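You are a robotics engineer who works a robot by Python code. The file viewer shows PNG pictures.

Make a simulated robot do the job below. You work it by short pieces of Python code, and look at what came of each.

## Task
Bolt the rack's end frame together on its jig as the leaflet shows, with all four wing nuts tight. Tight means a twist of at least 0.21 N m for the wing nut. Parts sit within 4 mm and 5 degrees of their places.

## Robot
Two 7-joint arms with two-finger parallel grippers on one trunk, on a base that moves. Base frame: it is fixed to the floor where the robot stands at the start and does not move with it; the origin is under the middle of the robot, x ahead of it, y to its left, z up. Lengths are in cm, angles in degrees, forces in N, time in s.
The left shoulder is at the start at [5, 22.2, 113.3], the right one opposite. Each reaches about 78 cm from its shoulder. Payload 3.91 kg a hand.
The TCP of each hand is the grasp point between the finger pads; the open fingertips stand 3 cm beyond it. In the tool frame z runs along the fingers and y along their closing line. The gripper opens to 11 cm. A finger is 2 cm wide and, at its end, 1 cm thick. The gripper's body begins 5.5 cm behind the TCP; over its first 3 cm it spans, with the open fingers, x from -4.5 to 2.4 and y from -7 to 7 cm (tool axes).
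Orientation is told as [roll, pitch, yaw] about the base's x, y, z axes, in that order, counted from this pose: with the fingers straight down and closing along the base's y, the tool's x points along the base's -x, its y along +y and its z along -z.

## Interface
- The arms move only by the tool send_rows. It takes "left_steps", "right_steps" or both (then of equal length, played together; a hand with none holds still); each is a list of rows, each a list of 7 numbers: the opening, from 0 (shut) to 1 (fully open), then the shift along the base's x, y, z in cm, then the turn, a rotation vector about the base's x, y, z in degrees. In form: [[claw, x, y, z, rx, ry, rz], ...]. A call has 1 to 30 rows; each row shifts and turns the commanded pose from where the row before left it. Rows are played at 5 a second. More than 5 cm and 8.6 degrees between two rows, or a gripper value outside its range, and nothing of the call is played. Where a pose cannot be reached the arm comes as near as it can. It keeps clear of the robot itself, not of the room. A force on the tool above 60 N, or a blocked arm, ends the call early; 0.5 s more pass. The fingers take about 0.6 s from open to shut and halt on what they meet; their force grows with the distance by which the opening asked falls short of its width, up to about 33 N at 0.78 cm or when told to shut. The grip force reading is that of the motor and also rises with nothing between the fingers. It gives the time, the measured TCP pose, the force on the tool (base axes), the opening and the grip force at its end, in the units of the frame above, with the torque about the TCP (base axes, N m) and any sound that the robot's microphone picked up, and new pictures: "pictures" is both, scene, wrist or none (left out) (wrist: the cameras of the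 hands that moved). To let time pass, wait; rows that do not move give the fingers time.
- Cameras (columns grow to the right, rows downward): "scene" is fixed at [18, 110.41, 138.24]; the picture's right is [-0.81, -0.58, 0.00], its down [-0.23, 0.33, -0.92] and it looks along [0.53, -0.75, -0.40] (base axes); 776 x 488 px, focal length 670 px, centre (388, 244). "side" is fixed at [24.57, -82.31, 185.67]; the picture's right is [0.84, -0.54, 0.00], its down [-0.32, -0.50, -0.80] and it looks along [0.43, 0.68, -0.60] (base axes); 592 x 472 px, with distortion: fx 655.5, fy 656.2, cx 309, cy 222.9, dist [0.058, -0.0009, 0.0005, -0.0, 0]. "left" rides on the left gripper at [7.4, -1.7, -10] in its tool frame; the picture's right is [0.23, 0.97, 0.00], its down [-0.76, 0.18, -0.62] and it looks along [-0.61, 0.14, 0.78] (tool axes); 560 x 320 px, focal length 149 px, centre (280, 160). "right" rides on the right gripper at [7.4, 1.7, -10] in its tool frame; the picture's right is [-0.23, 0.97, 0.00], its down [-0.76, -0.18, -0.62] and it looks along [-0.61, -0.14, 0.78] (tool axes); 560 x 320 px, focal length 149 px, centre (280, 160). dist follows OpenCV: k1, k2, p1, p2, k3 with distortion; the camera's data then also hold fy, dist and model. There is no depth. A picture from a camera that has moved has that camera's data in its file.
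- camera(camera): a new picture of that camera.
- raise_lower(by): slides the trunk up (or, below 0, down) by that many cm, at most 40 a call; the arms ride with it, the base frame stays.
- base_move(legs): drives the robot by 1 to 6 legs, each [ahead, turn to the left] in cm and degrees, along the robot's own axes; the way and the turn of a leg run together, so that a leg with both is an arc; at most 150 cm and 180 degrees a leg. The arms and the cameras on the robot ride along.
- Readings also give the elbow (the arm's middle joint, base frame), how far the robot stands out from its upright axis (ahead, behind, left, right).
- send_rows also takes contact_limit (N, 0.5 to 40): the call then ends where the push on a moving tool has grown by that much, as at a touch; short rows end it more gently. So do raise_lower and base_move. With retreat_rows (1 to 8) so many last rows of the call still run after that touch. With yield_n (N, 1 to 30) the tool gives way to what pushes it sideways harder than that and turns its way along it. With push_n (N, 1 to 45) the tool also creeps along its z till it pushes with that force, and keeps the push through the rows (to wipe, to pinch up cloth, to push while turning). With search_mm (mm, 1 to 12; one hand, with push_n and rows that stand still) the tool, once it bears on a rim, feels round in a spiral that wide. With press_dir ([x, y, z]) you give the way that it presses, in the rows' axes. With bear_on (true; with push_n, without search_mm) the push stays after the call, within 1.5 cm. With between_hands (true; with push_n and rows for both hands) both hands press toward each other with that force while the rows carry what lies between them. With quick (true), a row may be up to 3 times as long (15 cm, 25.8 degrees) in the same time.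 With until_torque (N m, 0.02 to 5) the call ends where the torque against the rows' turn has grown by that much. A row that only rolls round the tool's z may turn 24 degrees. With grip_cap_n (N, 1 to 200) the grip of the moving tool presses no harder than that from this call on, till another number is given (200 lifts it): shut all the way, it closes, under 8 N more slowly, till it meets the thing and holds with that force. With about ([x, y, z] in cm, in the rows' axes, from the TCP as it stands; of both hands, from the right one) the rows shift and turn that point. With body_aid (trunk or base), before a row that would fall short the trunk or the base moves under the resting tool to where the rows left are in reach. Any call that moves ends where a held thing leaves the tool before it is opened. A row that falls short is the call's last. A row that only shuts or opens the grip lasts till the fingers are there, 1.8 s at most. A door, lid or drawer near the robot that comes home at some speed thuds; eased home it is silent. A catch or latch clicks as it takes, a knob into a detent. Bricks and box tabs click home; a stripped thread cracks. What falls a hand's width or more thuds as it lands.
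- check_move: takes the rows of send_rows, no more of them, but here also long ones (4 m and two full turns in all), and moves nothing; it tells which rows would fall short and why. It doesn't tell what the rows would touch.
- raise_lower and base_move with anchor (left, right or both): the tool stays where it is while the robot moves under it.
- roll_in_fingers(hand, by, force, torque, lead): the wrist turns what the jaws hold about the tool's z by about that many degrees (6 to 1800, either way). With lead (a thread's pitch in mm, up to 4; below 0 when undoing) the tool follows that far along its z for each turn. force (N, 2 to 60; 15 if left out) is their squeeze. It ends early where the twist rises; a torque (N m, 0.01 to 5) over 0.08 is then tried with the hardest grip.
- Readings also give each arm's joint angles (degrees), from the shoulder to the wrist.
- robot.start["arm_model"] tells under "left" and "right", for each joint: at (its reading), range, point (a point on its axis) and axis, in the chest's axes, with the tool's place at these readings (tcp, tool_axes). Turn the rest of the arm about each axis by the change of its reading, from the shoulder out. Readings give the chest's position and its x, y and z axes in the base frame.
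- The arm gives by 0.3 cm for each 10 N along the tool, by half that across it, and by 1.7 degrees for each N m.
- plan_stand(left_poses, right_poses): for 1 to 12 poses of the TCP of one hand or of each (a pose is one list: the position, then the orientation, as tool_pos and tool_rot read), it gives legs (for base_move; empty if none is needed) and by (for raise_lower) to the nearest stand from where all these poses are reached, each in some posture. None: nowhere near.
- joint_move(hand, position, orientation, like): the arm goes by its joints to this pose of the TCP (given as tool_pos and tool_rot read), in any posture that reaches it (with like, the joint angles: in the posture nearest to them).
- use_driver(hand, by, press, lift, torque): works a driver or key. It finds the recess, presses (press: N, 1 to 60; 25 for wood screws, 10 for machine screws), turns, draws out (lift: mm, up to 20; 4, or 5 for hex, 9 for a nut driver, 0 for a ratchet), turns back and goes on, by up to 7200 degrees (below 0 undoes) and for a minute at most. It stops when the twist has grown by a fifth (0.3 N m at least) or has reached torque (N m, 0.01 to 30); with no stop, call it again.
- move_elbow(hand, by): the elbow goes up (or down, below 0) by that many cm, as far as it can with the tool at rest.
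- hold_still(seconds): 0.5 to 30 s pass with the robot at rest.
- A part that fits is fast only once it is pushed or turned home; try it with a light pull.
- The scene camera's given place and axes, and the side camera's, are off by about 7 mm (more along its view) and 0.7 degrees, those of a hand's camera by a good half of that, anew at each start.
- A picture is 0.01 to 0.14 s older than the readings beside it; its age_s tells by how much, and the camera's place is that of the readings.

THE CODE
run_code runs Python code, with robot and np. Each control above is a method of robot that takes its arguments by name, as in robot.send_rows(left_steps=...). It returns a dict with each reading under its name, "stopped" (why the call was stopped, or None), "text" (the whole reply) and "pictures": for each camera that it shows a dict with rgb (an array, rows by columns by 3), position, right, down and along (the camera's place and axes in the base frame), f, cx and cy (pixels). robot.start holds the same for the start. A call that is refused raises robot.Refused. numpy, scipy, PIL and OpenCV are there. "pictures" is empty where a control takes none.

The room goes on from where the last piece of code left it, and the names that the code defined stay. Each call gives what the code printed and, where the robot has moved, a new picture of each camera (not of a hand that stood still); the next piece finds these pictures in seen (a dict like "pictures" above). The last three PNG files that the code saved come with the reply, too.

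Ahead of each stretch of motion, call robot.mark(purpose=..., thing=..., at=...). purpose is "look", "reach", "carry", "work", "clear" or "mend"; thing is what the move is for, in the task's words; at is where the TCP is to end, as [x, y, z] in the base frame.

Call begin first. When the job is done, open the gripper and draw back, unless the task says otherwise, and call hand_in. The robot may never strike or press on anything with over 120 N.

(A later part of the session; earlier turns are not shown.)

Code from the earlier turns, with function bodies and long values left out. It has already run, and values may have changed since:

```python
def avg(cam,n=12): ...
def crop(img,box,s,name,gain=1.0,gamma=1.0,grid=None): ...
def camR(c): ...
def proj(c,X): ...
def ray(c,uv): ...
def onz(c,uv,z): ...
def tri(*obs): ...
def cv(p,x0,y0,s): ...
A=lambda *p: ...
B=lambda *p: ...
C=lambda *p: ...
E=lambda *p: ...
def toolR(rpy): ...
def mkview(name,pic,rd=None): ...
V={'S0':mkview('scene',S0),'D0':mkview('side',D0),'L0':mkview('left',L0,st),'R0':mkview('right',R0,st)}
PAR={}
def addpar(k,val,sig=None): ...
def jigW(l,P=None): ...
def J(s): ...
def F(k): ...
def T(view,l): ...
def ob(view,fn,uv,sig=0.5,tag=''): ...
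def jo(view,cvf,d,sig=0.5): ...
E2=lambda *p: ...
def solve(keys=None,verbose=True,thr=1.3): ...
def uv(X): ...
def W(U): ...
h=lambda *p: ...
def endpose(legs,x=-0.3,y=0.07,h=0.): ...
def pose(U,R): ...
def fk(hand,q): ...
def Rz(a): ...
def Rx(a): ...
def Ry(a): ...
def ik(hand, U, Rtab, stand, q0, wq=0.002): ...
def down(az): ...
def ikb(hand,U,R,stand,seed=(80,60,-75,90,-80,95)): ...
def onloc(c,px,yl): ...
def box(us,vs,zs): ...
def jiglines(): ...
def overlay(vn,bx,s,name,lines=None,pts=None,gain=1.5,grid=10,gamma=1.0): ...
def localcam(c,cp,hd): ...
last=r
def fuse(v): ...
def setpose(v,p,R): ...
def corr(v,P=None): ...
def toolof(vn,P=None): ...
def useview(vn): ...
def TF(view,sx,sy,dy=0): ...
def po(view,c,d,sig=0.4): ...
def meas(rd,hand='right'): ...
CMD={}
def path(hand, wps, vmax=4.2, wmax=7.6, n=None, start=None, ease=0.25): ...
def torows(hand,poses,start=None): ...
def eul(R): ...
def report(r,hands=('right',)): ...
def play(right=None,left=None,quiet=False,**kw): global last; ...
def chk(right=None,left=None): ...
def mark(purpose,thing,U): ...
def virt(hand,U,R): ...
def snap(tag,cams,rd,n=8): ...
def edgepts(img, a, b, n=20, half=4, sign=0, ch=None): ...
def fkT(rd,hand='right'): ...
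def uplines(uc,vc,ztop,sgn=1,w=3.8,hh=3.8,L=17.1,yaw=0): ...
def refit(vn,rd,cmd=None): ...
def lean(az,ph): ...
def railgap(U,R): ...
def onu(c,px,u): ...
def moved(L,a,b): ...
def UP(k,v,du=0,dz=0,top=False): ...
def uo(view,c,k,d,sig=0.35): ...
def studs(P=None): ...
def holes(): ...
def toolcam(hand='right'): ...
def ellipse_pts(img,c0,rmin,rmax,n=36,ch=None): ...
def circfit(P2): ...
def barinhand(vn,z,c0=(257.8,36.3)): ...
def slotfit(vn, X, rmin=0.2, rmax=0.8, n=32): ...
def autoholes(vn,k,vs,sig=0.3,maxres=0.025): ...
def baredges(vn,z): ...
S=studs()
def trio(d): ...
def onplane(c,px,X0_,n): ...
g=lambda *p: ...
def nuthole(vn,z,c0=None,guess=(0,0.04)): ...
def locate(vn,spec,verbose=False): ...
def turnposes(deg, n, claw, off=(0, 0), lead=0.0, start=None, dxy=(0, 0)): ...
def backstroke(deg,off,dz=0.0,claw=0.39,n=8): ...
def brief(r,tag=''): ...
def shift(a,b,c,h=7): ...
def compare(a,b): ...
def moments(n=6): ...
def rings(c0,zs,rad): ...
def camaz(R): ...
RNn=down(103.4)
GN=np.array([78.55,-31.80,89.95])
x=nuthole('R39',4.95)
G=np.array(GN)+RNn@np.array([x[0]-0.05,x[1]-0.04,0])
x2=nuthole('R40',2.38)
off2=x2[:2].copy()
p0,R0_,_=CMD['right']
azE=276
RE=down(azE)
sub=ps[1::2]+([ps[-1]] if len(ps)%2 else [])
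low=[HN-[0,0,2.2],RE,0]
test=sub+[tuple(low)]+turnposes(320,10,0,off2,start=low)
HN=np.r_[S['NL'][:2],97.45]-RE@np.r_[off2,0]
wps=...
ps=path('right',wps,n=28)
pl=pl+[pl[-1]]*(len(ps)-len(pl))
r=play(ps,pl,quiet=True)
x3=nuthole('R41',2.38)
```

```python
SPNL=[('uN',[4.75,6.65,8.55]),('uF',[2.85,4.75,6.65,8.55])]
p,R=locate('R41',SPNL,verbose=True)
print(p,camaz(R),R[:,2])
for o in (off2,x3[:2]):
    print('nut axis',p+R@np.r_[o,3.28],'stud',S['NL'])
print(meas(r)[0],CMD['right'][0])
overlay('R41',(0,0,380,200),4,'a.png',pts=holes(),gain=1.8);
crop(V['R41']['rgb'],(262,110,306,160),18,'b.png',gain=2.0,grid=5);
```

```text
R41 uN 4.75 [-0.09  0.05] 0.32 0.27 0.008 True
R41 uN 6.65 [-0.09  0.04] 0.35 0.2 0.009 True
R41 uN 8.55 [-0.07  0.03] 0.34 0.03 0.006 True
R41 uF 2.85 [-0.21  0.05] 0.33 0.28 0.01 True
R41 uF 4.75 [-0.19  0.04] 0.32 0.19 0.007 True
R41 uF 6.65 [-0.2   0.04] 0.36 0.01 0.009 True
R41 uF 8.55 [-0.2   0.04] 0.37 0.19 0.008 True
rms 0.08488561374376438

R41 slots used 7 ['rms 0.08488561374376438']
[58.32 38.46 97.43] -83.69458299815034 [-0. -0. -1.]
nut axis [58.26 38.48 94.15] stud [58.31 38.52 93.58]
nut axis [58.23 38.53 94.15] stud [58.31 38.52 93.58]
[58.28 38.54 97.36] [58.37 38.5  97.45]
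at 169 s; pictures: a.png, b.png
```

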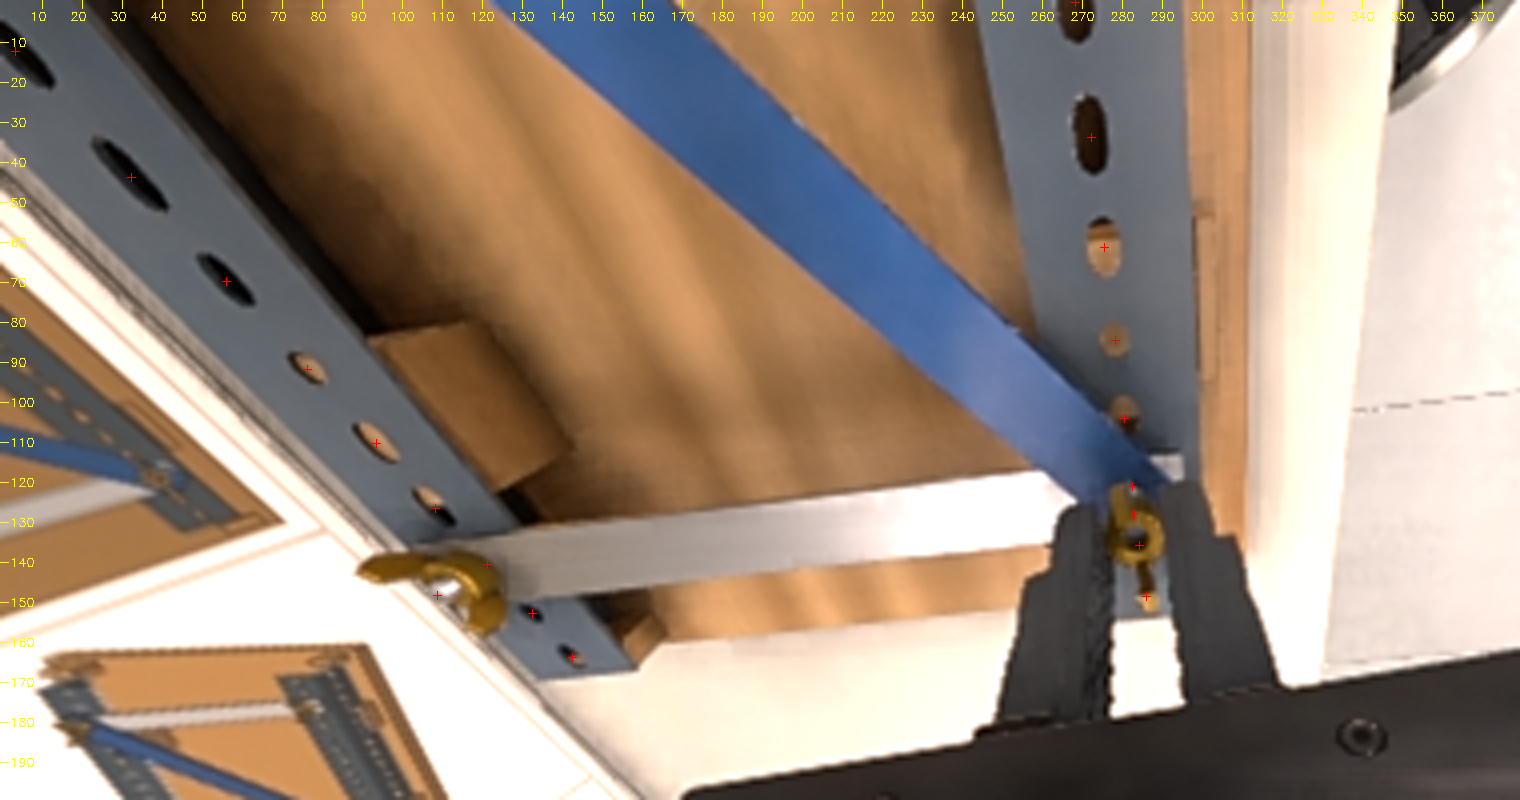

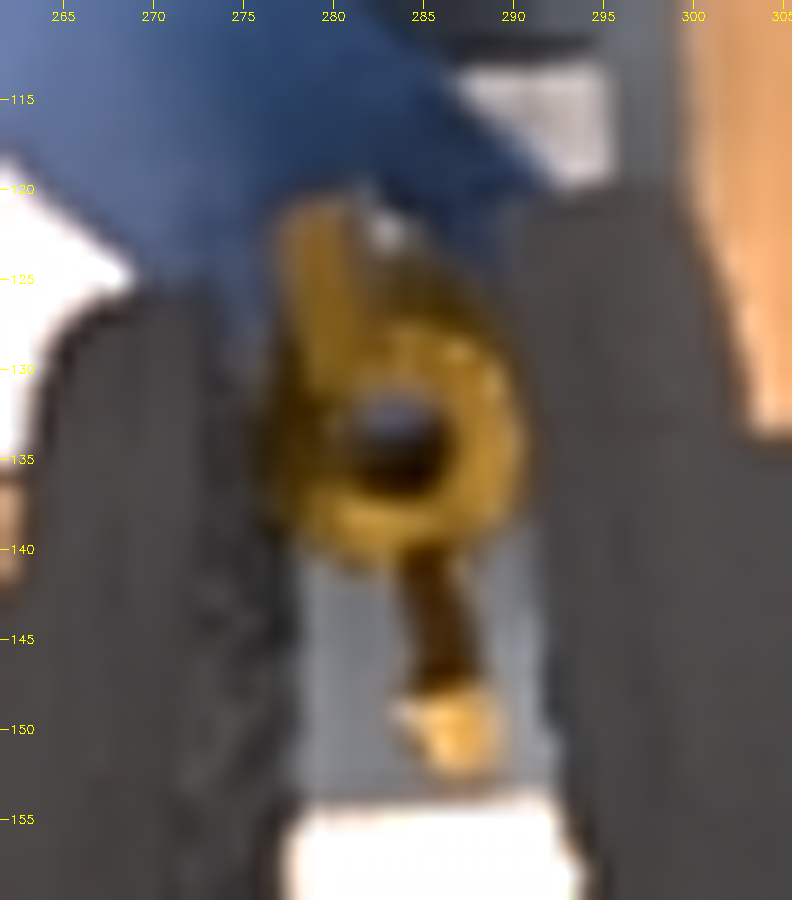

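```python
na=p+R@np.r_[off2,3.28]
T=CMD['right'][0]+np.r_[(S['NL']-na)[:2],0]; T[2]=96.93
mark('carry','wing nut (second)',T-[0,0,0.4])
r=play(path('right',[(T,RE,0)],n=2),quiet=True); brief(r,'tip')
snap('42',['right','scene'],r,8)
p,R=locate('R42',SPNL)
print(p,'nut axis',p+R@np.r_[off2,3.28],'stud',S['NL'])
crop(V['R42']['rgb'],(262,110,306,160),14,'b.png',gain=2.0,grid=5);
crop(V['S42']['rgb'],(445,335,495,385),14,'a.png',gain=2.0,grid=5);
```

```text
tip t 169.4 p [58.27 38.61 96.85] F [-0.8   0.08  0.8 ] Mz 0.0 w 1.38 j7 -157.5 stop None {}
R42 read-cmd [-0.13 -0.05 -0.03] [-0.16  0.15  0.22]
R42 slots used 7 ['rms 0.5186256530994705']
[58.43 38.47 96.95] nut axis [58.36 38.49 93.67] stud [58.31 38.52 93.58]
at 169 s; pictures: scene, right, side, b.png, a.png
```

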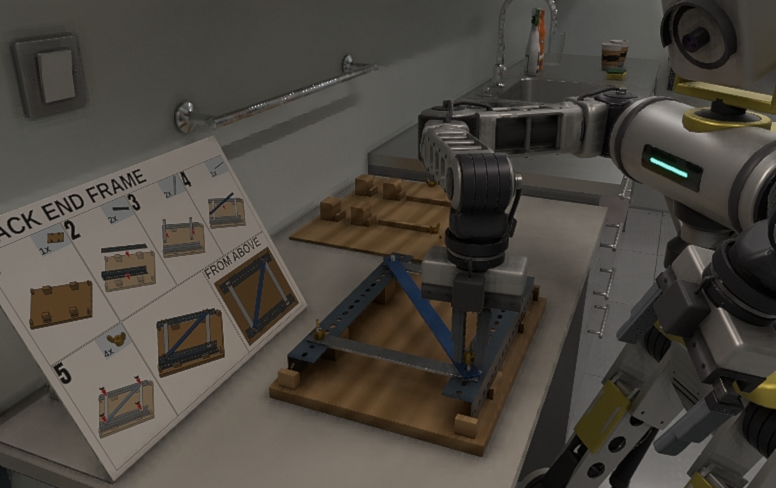

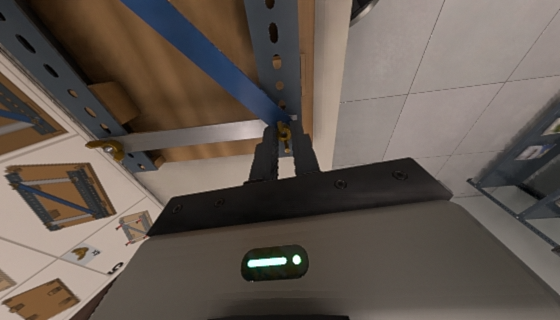

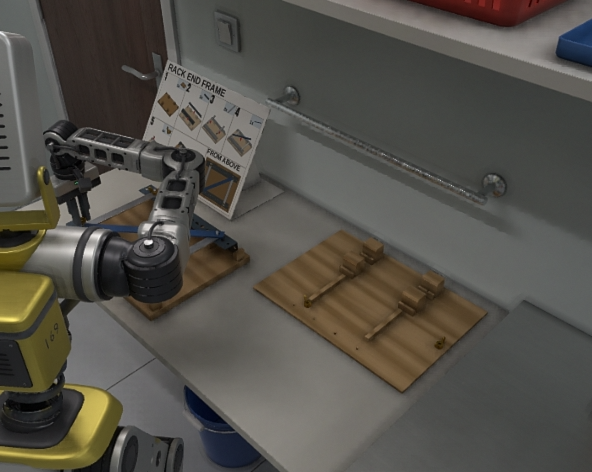

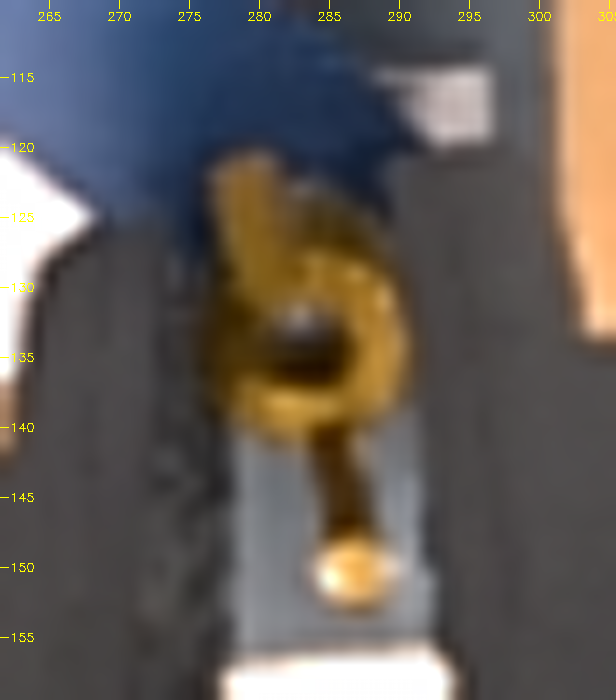

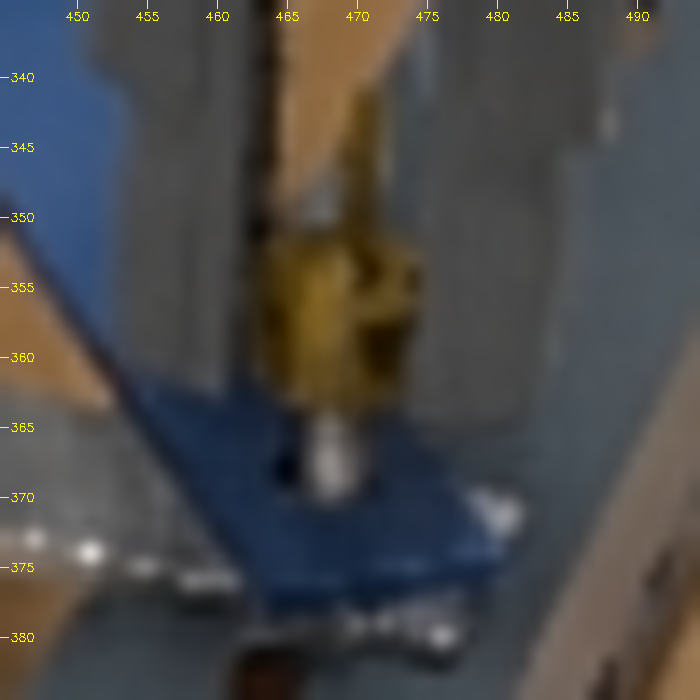

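```python
T=CMD['right'][0]+[-0.03,0.01,-0.35]
r=play([(T,RE,0)],quiet=True); brief(r,'on')
Fz=uv(r['right_wrist_force'])[2]
if Fz<8:
    mark('work','wing nut (second)',T-[0,0,0.6])
    r=play(turnposes(320,18,0,off2,0.0),quiet=True,push_n=4,until_torque=0.15); brief(r,'turn1')
    print(r['text'][:400])
snap('43',['right','scene'],r,6)
crop(V['R43']['rgb'],(262,110,306,160),14,'b.png',gain=2.0,grid=5);
crop(V['S43']['rgb'],(445,335,495,385),14,'a.png',gain=2.0,grid=5);
```

```text
on t 170.1 p [58.18 38.62 96.43] F [-0.06  0.63  0.5 ] Mz 0.01 w 1.38 j7 -157.4 stop None {}
turn1 t 174.1 p [58.22 38.45 96.08] F [-1.58  0.26  2.2 ] Mz 0.04 w 1.38 j7 162.7 stop None {}
t: 174.1
left_tool_pos: [26.41, 56.0, 104.09]
left_tool_rot: [-19.9, -17.0, 42.3]
left_wrist_force: [-0.5, -0.3, -0.2]
left_moment: [0.02, 0.01, -0.06]
left_grip_width: 11.0
left_grip_force: 0.0
left_joint angles: [89.3, 95.6, -69.7, 132.7, -67.6, 79.8, -151.8]
left_elbow: [-8.48, 49.88, 113.52]
right_tool_pos: [48.26, 50.39, 96.08]
right_tool_rot: [0.2, -0.2, 148.8]
right_wrist_force: [-1.6, -0.1
R43 read-cmd [-0.12 -0.11 -0.51] [-0.01  0.22  0.1 ]
at 174 s; pictures: scene, right, side, b.png, a.png
```

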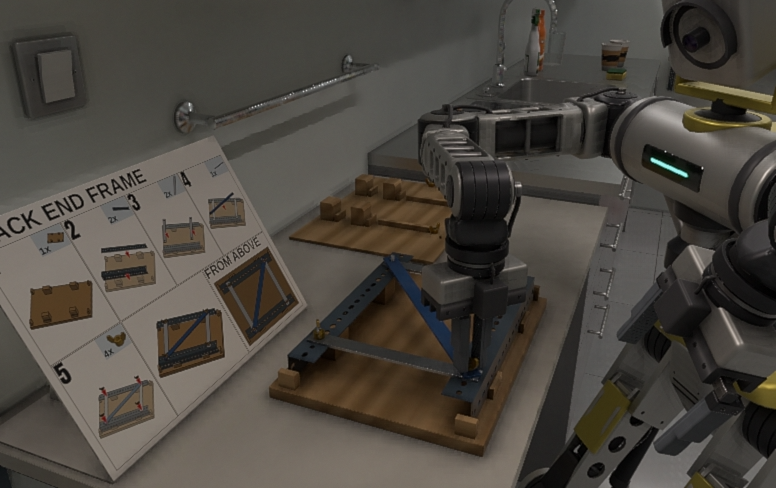

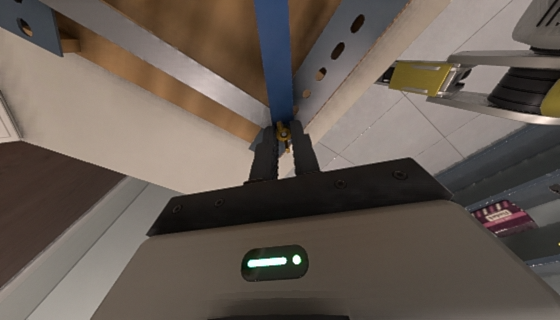

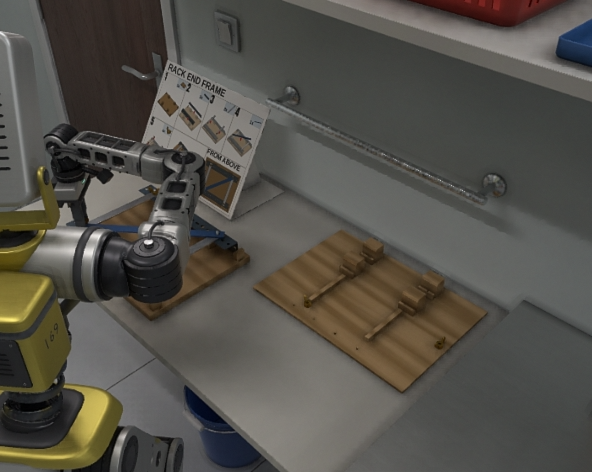

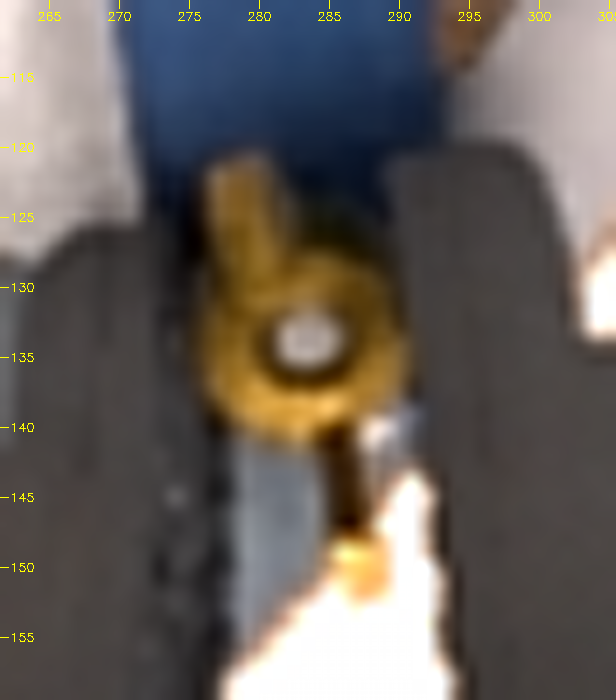

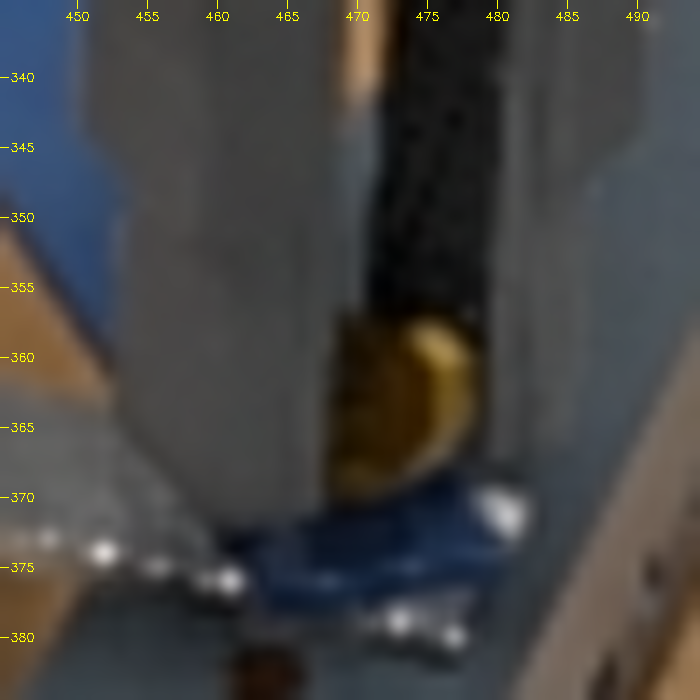

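```python
CMD['right'][0][2]=meas(r)[0][2]
zt=96.08
def rundown(nmax,off,z0,zmin,k0=0):
    global last
    for k in range(k0,k0+nmax):
        zm=meas(last)[0][2]; want=max(zmin,z0-0.05*k-0.02)
        dz=float(np.clip(want-zm,-0.1,0.15)); dz=dz if abs(dz)>0.06 else 0
        r=play(backstroke(180,off,dz),quiet=True); brief(r,f'back{k}')
        if r['stopped'] or not 1.25<r['right_grip_width']<1.5: return r
        r=play(turnposes(180,9,0,off,lead=0.1),quiet=True,until_torque=0.15); brief(r,f'turn{k}')
        if r['stopped']: return r
    return r
mark('work','wing nut (second)',np.r_[S['NL'][:2],95.75])
r=rundown(2,off2,zt,95.7)
snap('44',['right','scene'],r,6)
crop(V['R44']['rgb'],(262,110,306,160),14,'b.png',gain=2.0,grid=5);
crop(V['S44']['rgb'],(445,335,495,385),14,'a.png',gain=2.0,grid=5);
```

```text
back0 t 177.7 p [58.18 38.46 96.12] F [ 0.   0.  -1.3] Mz -0.02 w 1.38 j7 -17.3 stop None {}
turn0 t 180.1 p [58.28 38.52 96.03] F [ 0.86 -2.55  3.3 ] Mz 0.05 w 1.38 j7 162.9 stop None {}
back1 t 183.4 p [58.23 38.54 96.  ] F [0.04 0.61 0.4 ] Mz 0.04 w 1.38 j7 -16.7 stop None {}
turn1 t 185.7 p [58.32 38.46 95.88] F [-2.25 -1.33  2.1 ] Mz 0.03 w 1.38 j7 163.0 stop None {}
R44 read-cmd [-0.14 -0.19 -0.11] [-0.09  0.03 -0.13]
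at 186 s; pictures: scene, side, b.png, a.png
```

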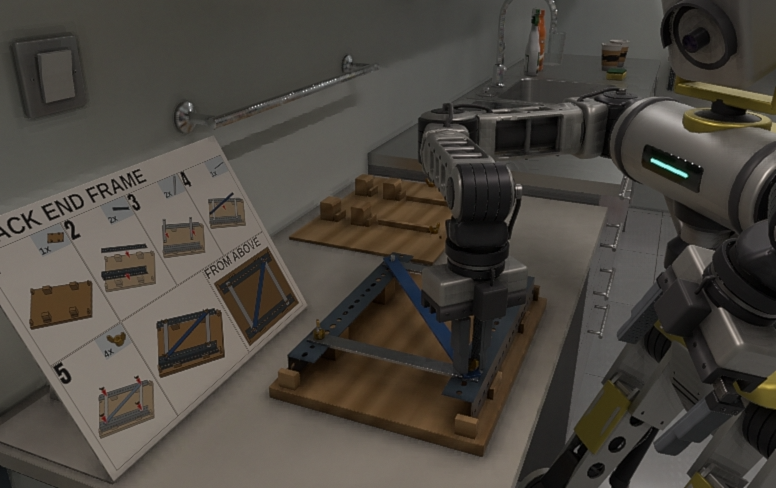

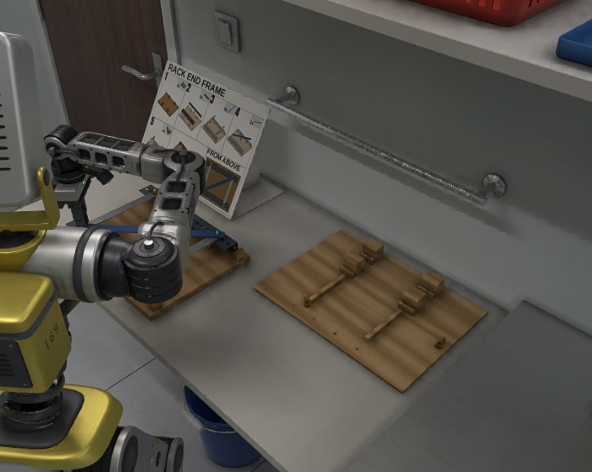

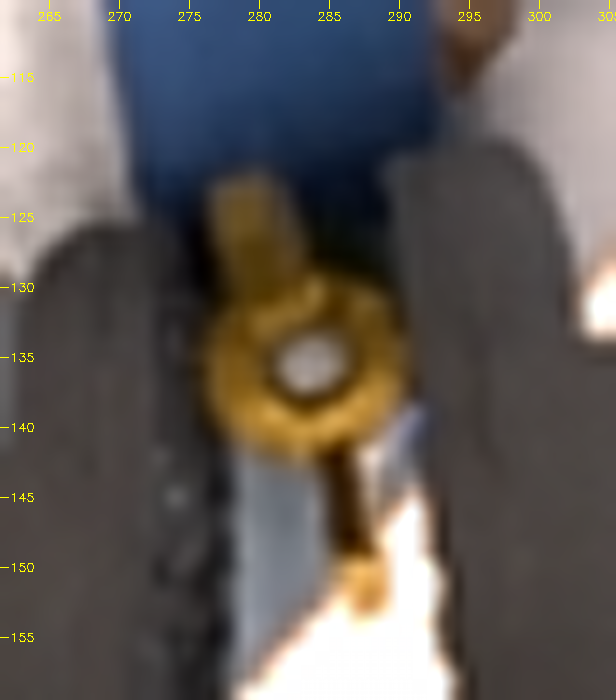

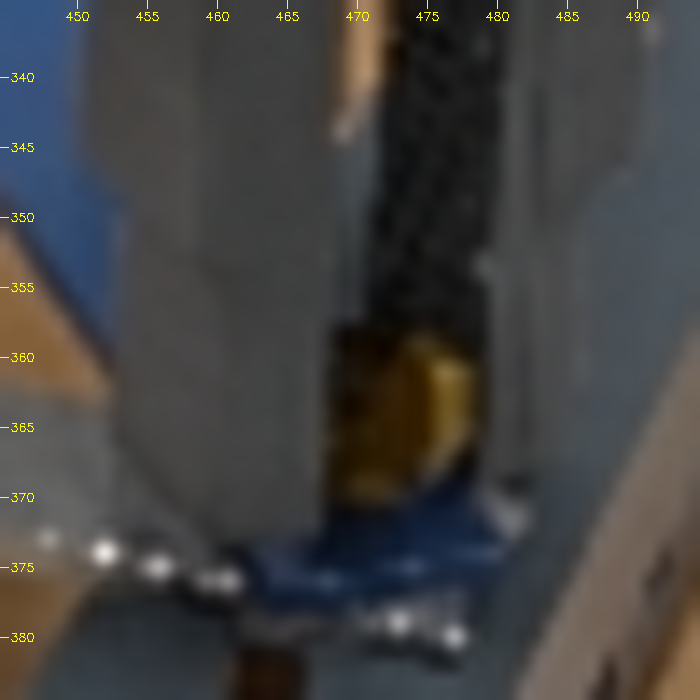

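```python
r=rundown(7,off2,zt,95.75,k0=2)
snap('45',['right','scene'],r,6)
crop(V['R45']['rgb'],(262,110,306,160),14,'b.png',gain=2.0,grid=5);
crop(V['S45']['rgb'],(445,335,495,385),14,'a.png',gain=2.0,grid=5);
```

```text
back2 t 189.0 p [58.28 38.45 95.93] F [-0.06  0.63  0.7 ] Mz 0.01 w 1.38 j7 -17.0 stop None {}
turn2 t 191.4 p [58.3  38.44 95.88] F [-2.15 -0.43  1.9 ] Mz 0.03 w 1.38 j7 163.2 stop None {}
back3 t 194.7 p [58.24 38.62 95.78] F [ 0.77  0.23 -1.1 ] Mz 0.03 w 1.38 j7 -16.8 stop None {}
turn3 t 196.9 p [58.28 38.63 95.73] F [-0.77  2.02 -0.8 ] Mz 0.03 w 1.38 j7 162.9 stop None {}
back4 t 200.0 p [58.22 38.53 95.92] F [ 0.84  1.45 -0.8 ] Mz -0.01 w 1.38 j7 -17.1 stop None {}
turn4 t 202.2 p [58.34 38.56 95.89] F [ 1.46 -3.51  3.  ] Mz 0.02 w 1.38 j7 163.0 stop None {}
back5 t 206.0 p [58.02 38.4  95.52] F [-1.84 -1.33 -0.5 ] Mz -0.72 w 2.29 j7 -15.6 stop None {}
R45 read-cmd [-0.16 -0.07 -0.43] [-0.02  0.15 -1.07]
at 206 s; pictures: scene, right, side, b.png, a.png
```

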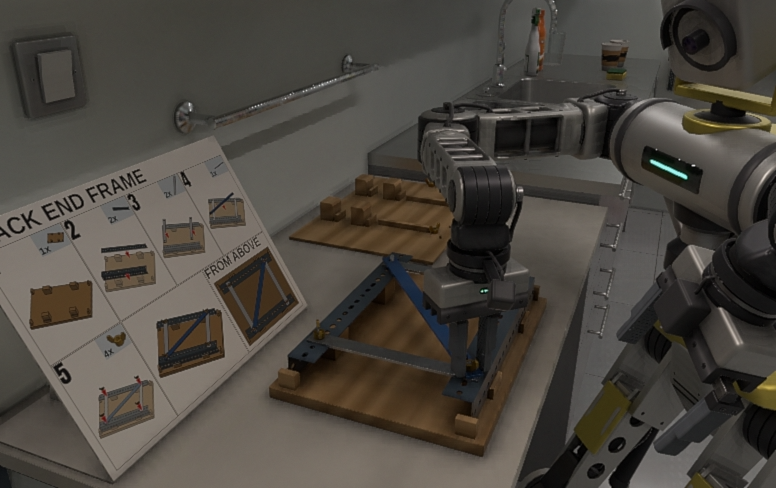

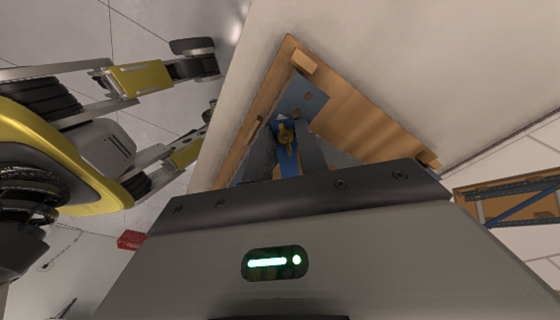

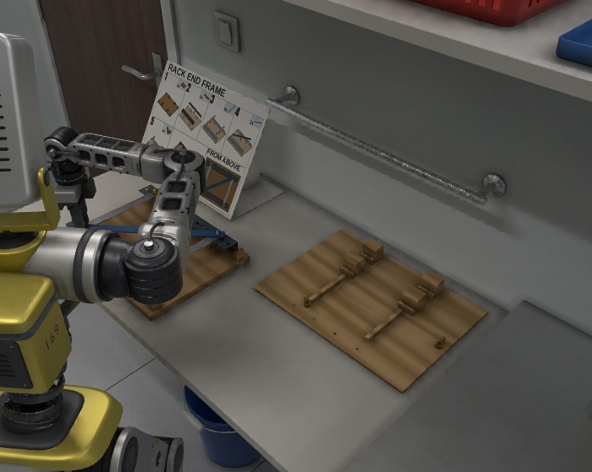

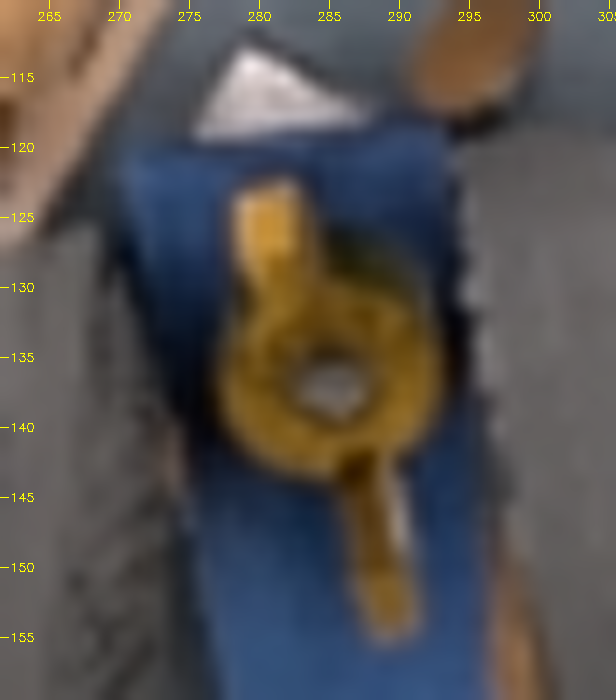

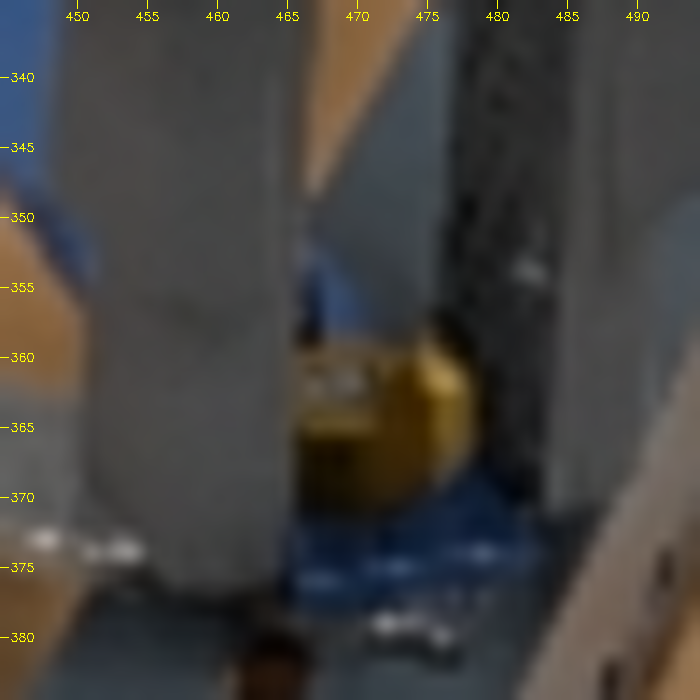

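```python
p,R,_=CMD['right']
mark('mend','wing nut (second)',np.r_[S['NL'][:2],95.9])
q=p+[0.1,0.05,0.38]
r=play([(p,R,0.3),(q,R,0.3)],quiet=True); brief(r,'open')
if 95.75<meas(r)[0][2]<96.1:
    r=play([(q,R,0.0),(q,R,0.0)],quiet=True); brief(r,'shut')
snap('46',['right','scene'],r,6)
compare('S23','S46')
crop(V['R46']['rgb'],(262,110,306,160),14,'b.png',gain=2.0,grid=5);
crop(V['S46']['rgb'],(445,335,495,385),14,'a.png',gain=2.0,grid=5);
print(r['text'])
```

```text
open t 207.1 p [58.34 38.53 96.  ] F [ 0.77 -0.69  0.8 ] Mz 0.03 w 3.28 j7 -17.0 stop None {}
shut t 207.9 p [58.31 38.53 96.03] F [0.36 0.23 0.3 ] Mz 0.0 w 1.37 j7 -17.0 stop None {}
R46 read-cmd [-0.14 -0.07 -0.37] [ 0.01  0.16 -0.02]
{'jigNL': [0.13, -0.18], 'jigFL': [0.03, -0.03], 'stopFL': [-0.14, -0.09], 'stopNL': [0.77, 0.11], 'uF+end': [-0.05, 0.03], 'uF mid': [-0.17, -0.02], 'uF-end': [-0.23, 0.06], 'uN+end': [-0.25, -0.13], 'uN mid': [0.18, -0.12], 'uN-end': [2.59, 0.26], 'blue': [-4.34, 0.8]}
t: 207.9
left_tool_pos: [26.44, 56.01, 104.08]
left_tool_rot: [-20.0, -17.1, 42.4]
left_wrist_force: [-1.0, -0.1, -0.4]
left_mean force: [0.25, 0.32, 0.35]
left_moment: [-0.01, 0.03, 0.03]
left_grip_width: 11.0
left_grip_force: 0.3
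left_joint angles: [89.6, 95.4, -69.4, 132.5, -67.3, 80.2, -151.6]
left_elbow: [-9.0, 49.85, 113.18]
right_tool_pos: [48.33, 50.49, 96.03]
right_tool_rot: [-0.1, 0.1, -31.2]
right_wrist_force: [0.3, 0.3, 0.3]
right_mean force: [-0.44, -0.03, -0.05]
right_moment: [-0.04, 0.03, 0.0]
right_grip_width: 1.37
right_grip_force: 33.7
right_joint angles: [91.0, -1.5, -86.8, 79.8, -89.5, 93.3, -17.0]
right_elbow: [66.09, 27.78, 113.15]
right joints allow a turn about the tool's z of: [190.0, -150.0]
trunk travel left (down, up): [-36.9, 11.3]
robot x, y, heading: [28.87, 13.24, 50.3]
stands out: [46.9, 29.3, 58.4, 29.3]
chest position: [28.95, 13.53, 112.76]
chest axes: [[0.6387, 0.7695, 0.0], [-0.7695, 0.6387, 0.0], [0.0, 0.0, 1.0]]
at 208 s; pictures: scene, right, side, b.png, a.png
```

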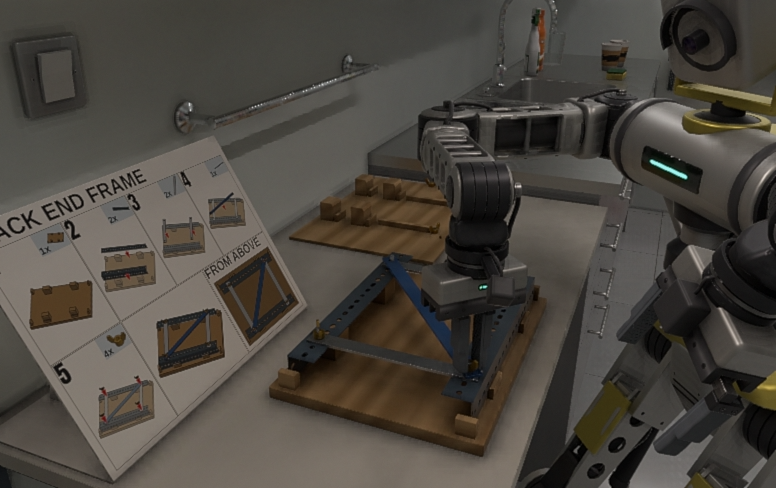

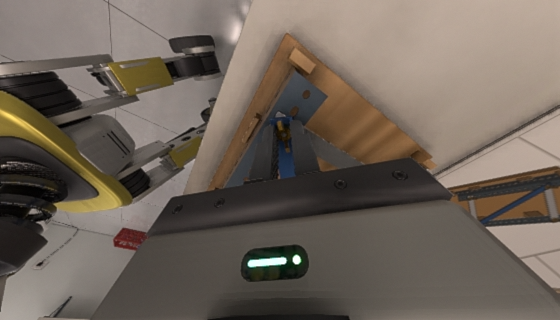

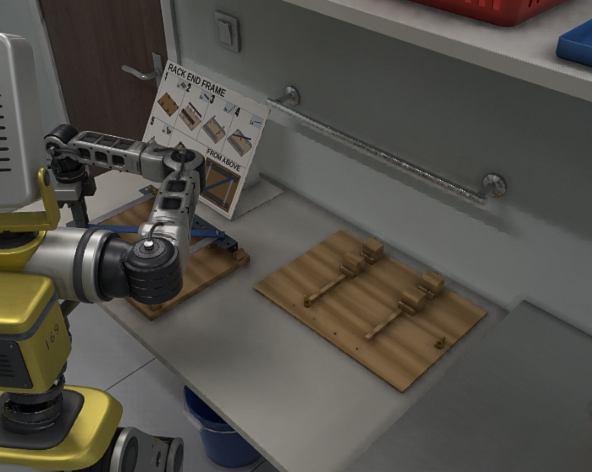

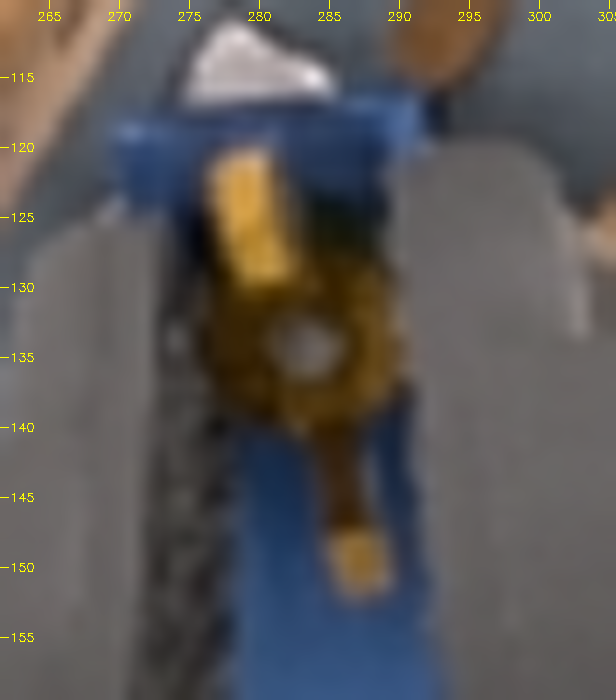

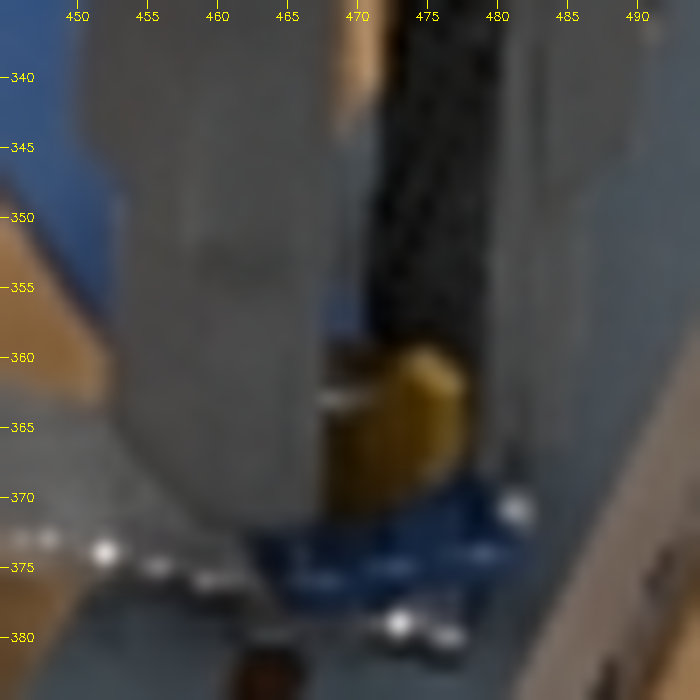

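```python
CMD['right'][0][2]=meas(r)[0][2]
mark('work','wing nut (second)',np.r_[S['NL'][:2],95.95])
r=play(turnposes(180,9,0,off2,lead=0.1),quiet=True,until_torque=0.15); brief(r,'turn5')
def cycle(off,want,tag='',thr=0.15):
    zm=meas(last)[0][2]; dz=float(np.clip(want-zm,-0.05,0.25)); dz=dz if abs(dz)>0.04 else 0
    r=play(backstroke(180,off,dz),quiet=True); brief(r,'back'+tag)
    if r['stopped'] or not 1.25<r['right_grip_width']<1.5: return r,False
    r=play(turnposes(180,9,0,off,lead=0.1),quiet=True,until_torque=thr); brief(r,'turn'+tag)
    return r,not r['stopped']
ok=not r['stopped']; k=6
while ok and k<10:
    r,ok=cycle(off2,96.0,str(k)); k+=1
snap('47',['right','scene'],r,6)
crop(V['R47']['rgb'],(262,110,306,160),14,'b.png',gain=2.0,grid=5);
crop(V['S47']['rgb'],(445,335,495,385),14,'a.png',gain=2.0,grid=5);
```

```text
turn5 t 210.1 p [58.28 38.59 96.05] F [-1.8  -0.72  0.2 ] Mz 0.04 w 1.37 j7 162.6 stop None {}
back6 t 213.9 p [58.24 38.56 95.99] F [ 0.27 -0.16  0.7 ] Mz 0.01 w 1.37 j7 -17.2 stop None {}
turn6 t 215.8 p [58.56 38.71 95.87] F [-0.16 -0.68 -0.9 ] Mz -0.09 w 1.33 j7 86.5 stop stopped in row 6 (right hand): the torque grew by the amount asked; the commanded pose is now the measured one {}
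R47 read-cmd [-0.05 -0.01 -0.08] [-0.04  0.04  0.01]
at 216 s; pictures: scene, right, side, b.png, a.png
```

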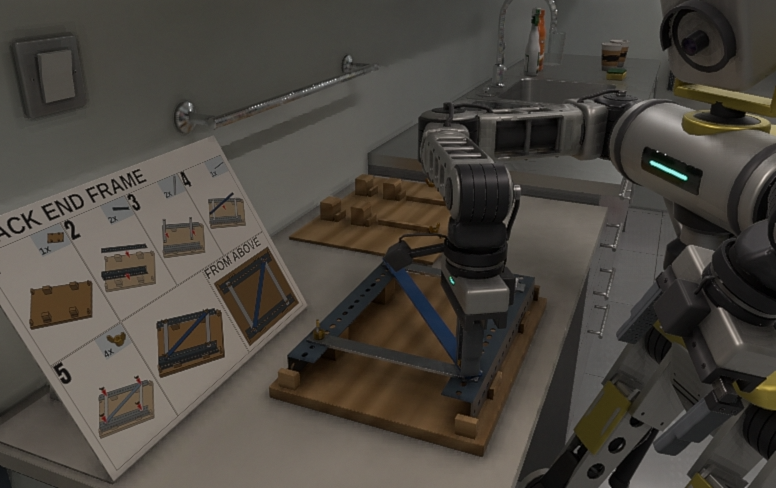

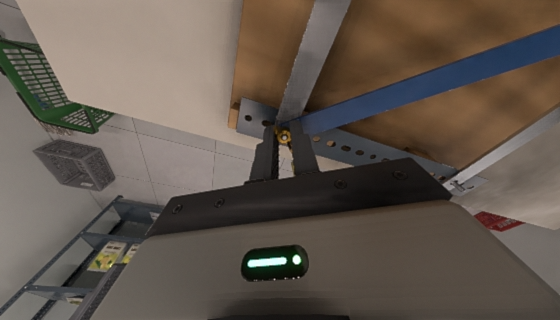

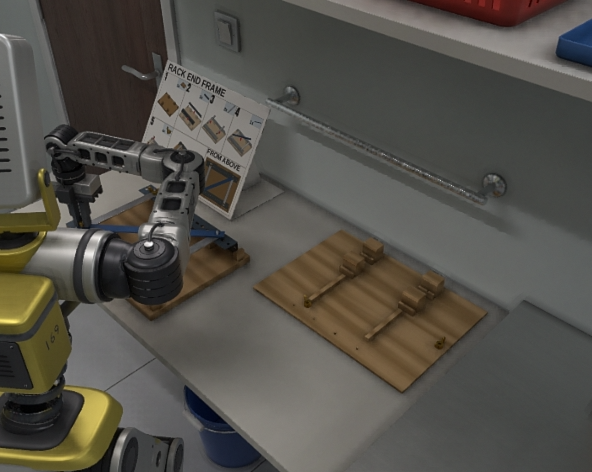

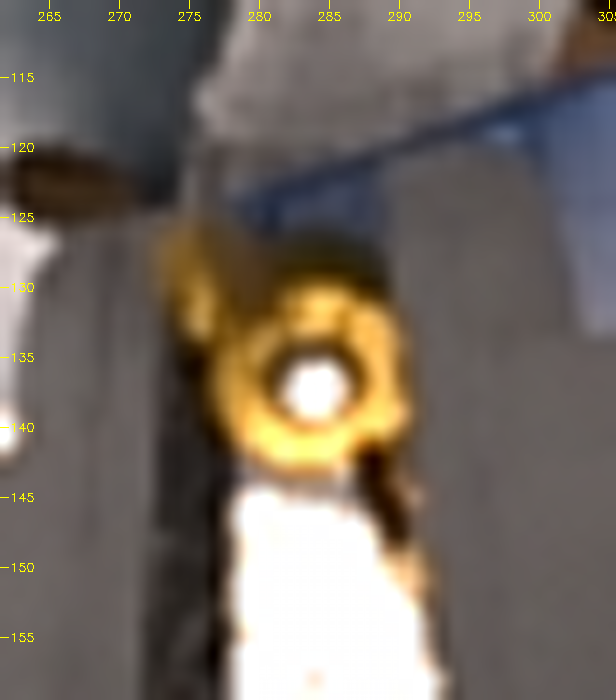

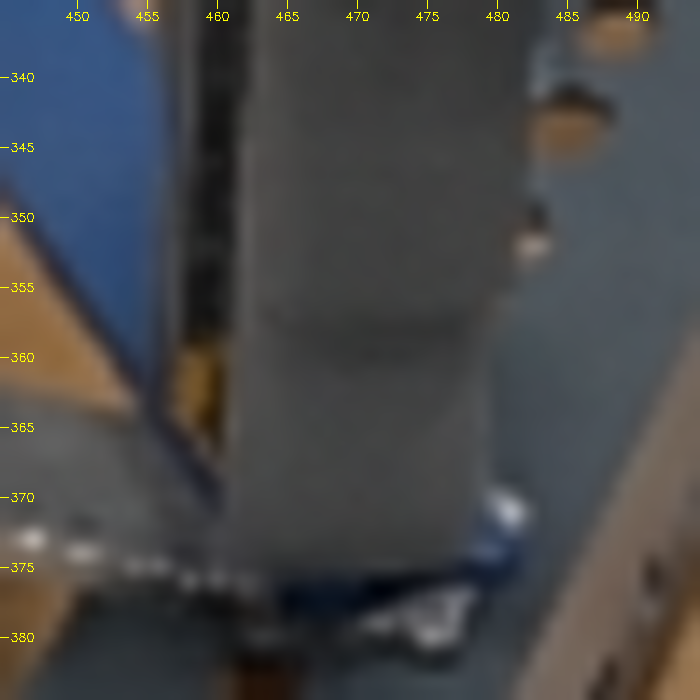

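```python
offn=(-0.3,0.04)
az0=camaz(CMD['right'][1])
r=play(turnposes(50,25,0,offn,lead=0.0),quiet=True,until_torque=0.45); brief(r,'nip')
print('turned',az0-camaz(meas(r)[1]), r['right_moment'])
snap('48',['right','scene'],r,6)
crop(V['R48']['rgb'],(262,110,306,160),14,'b.png',gain=2.0,grid=5);
compare('S47','S48')
```

```text
nip t 221.7 p [58.42 38.6  95.82] F [-0.19 -0.37 -1.5 ] Mz 0.09 w 1.33 j7 113.5 stop stopped in row 15 (right hand): the torque grew by the amount asked; the commanded pose is now the measured one {}
turned 27.200000000000017 [0.0, -0.04, 0.09]
R48 read-cmd [-0.02  0.02  0.07] [-0.   -0.06  0.06]
{'jigNL': [-0.03, 0.03], 'jigFL': [-0.0, -0.08], 'stopFL': [0.04, -0.02], 'stopNL': [-0.16, -0.09], 'uF+end': [-0.02, -0.03], 'uF mid': [0.07, -0.03], 'uF-end': [-2.05, 1.22], 'uN+end': [0.14, 0.01], 'uN mid': [-0.37, 0.07], 'uN-end': [0.01, 0.0], 'blue': [-0.35, 0.05]}
at 222 s; pictures: scene, right, side, b.png
```

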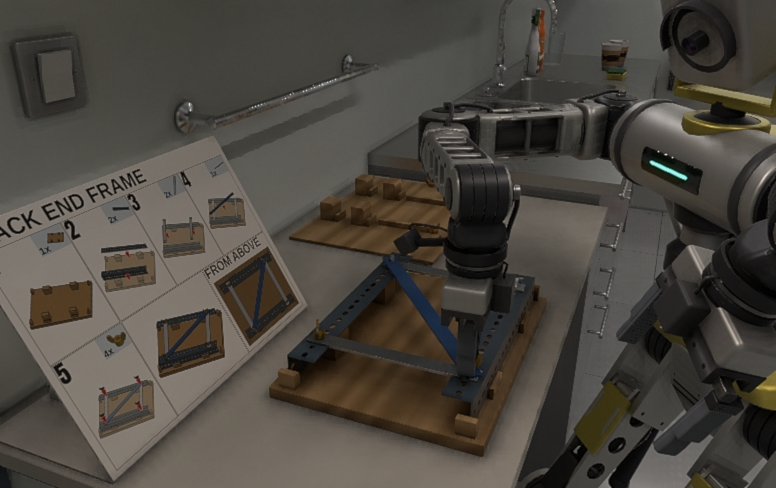

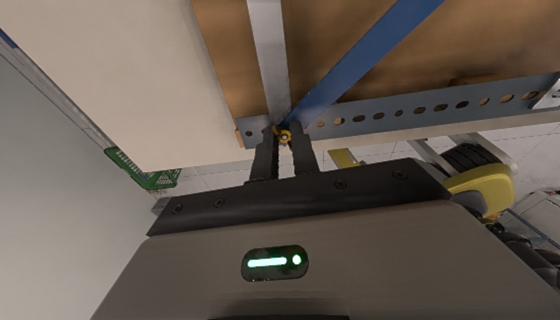

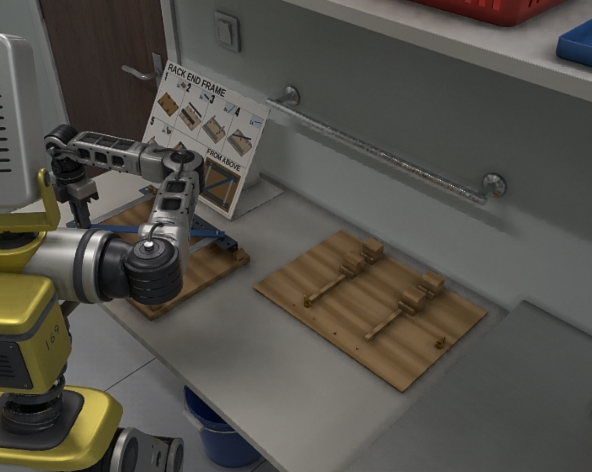

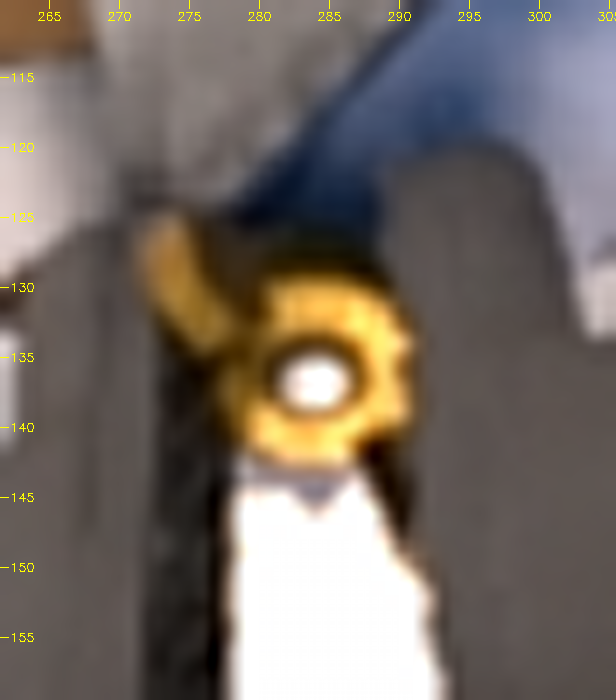

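```python
p,R,_=CMD['right']
print(camaz(R),PAR['p_n1'],PAR['p_n4'])
N1=np.array([80.42,-13.42,90.3]); R1=down(160)
rel=[(p,R,0.25),(p,R,0.3)]
a0=camaz(R)
wps=[(p+[0,0,2.8],down(a0),0.3),(np.array([61.5,32,100.5]),down(a0+25),0.34),(np.array([72,6,101]),down(a0+90),0.4),(np.array([79.6,-11.5,96.5]),down(150),0.42),(N1+[0,0,2.6],R1,0.42)]
ps=path('right',wps,start=[p,R,0.3],n=27)
chk(ps)
mark('clear','wing nut (second)',p+[0,0,2.8])
r=play(rel,quiet=True); brief(r,'rel')
mark('reach','wing nut (third)',N1)
r=play(ps,quiet=True); brief(r,'pre')
snap('49',['right','scene','side'],r,8)
compare('S23','S49')
crop(V['R49']['rgb'],(240,90,330,160),12,'b.png',gain=1.8,grid=5);
crop(V['S49']['rgb'],(280,230,560,420),5,'a.png',gain=1.8);
```

```text
4.899999999999998 [81.4   4.73 87.58] [ 97.2  -19.52  87.55]
27 every row is in reach
rel t 222.5 p [58.43 38.59 95.81] F [0.3  0.86 0.1 ] Mz 0.01 w 3.32 j7 113.5 stop None {}
pre t 228.3 p [ 80.51 -13.57  92.94] F [ 0.68 -0.16  0.1 ] Mz 0.01 w 4.55 j7 -107.8 stop None {}
R49 read-cmd [ 0.   -0.1  -0.04] [ 0.09  0.09 -0.34]
{'jigNL': [0.11, -0.16], 'jigFL': [0.02, -0.09], 'stopFL': [-0.0, -0.06], 'stopNL': [0.7, 0.08], 'uF+end': [-0.11, 0.01], 'uF mid': [-0.05, 0.04], 'uF-end': [-0.07, 0.06], 'uN+end': [-0.49, 0.11], 'uN mid': [-0.11, 0.08], 'uN-end': [0.25, 0.08], 'blue': [0.2, -0.55]}
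at 228 s; pictures: scene, right, side, b.png, a.png
```

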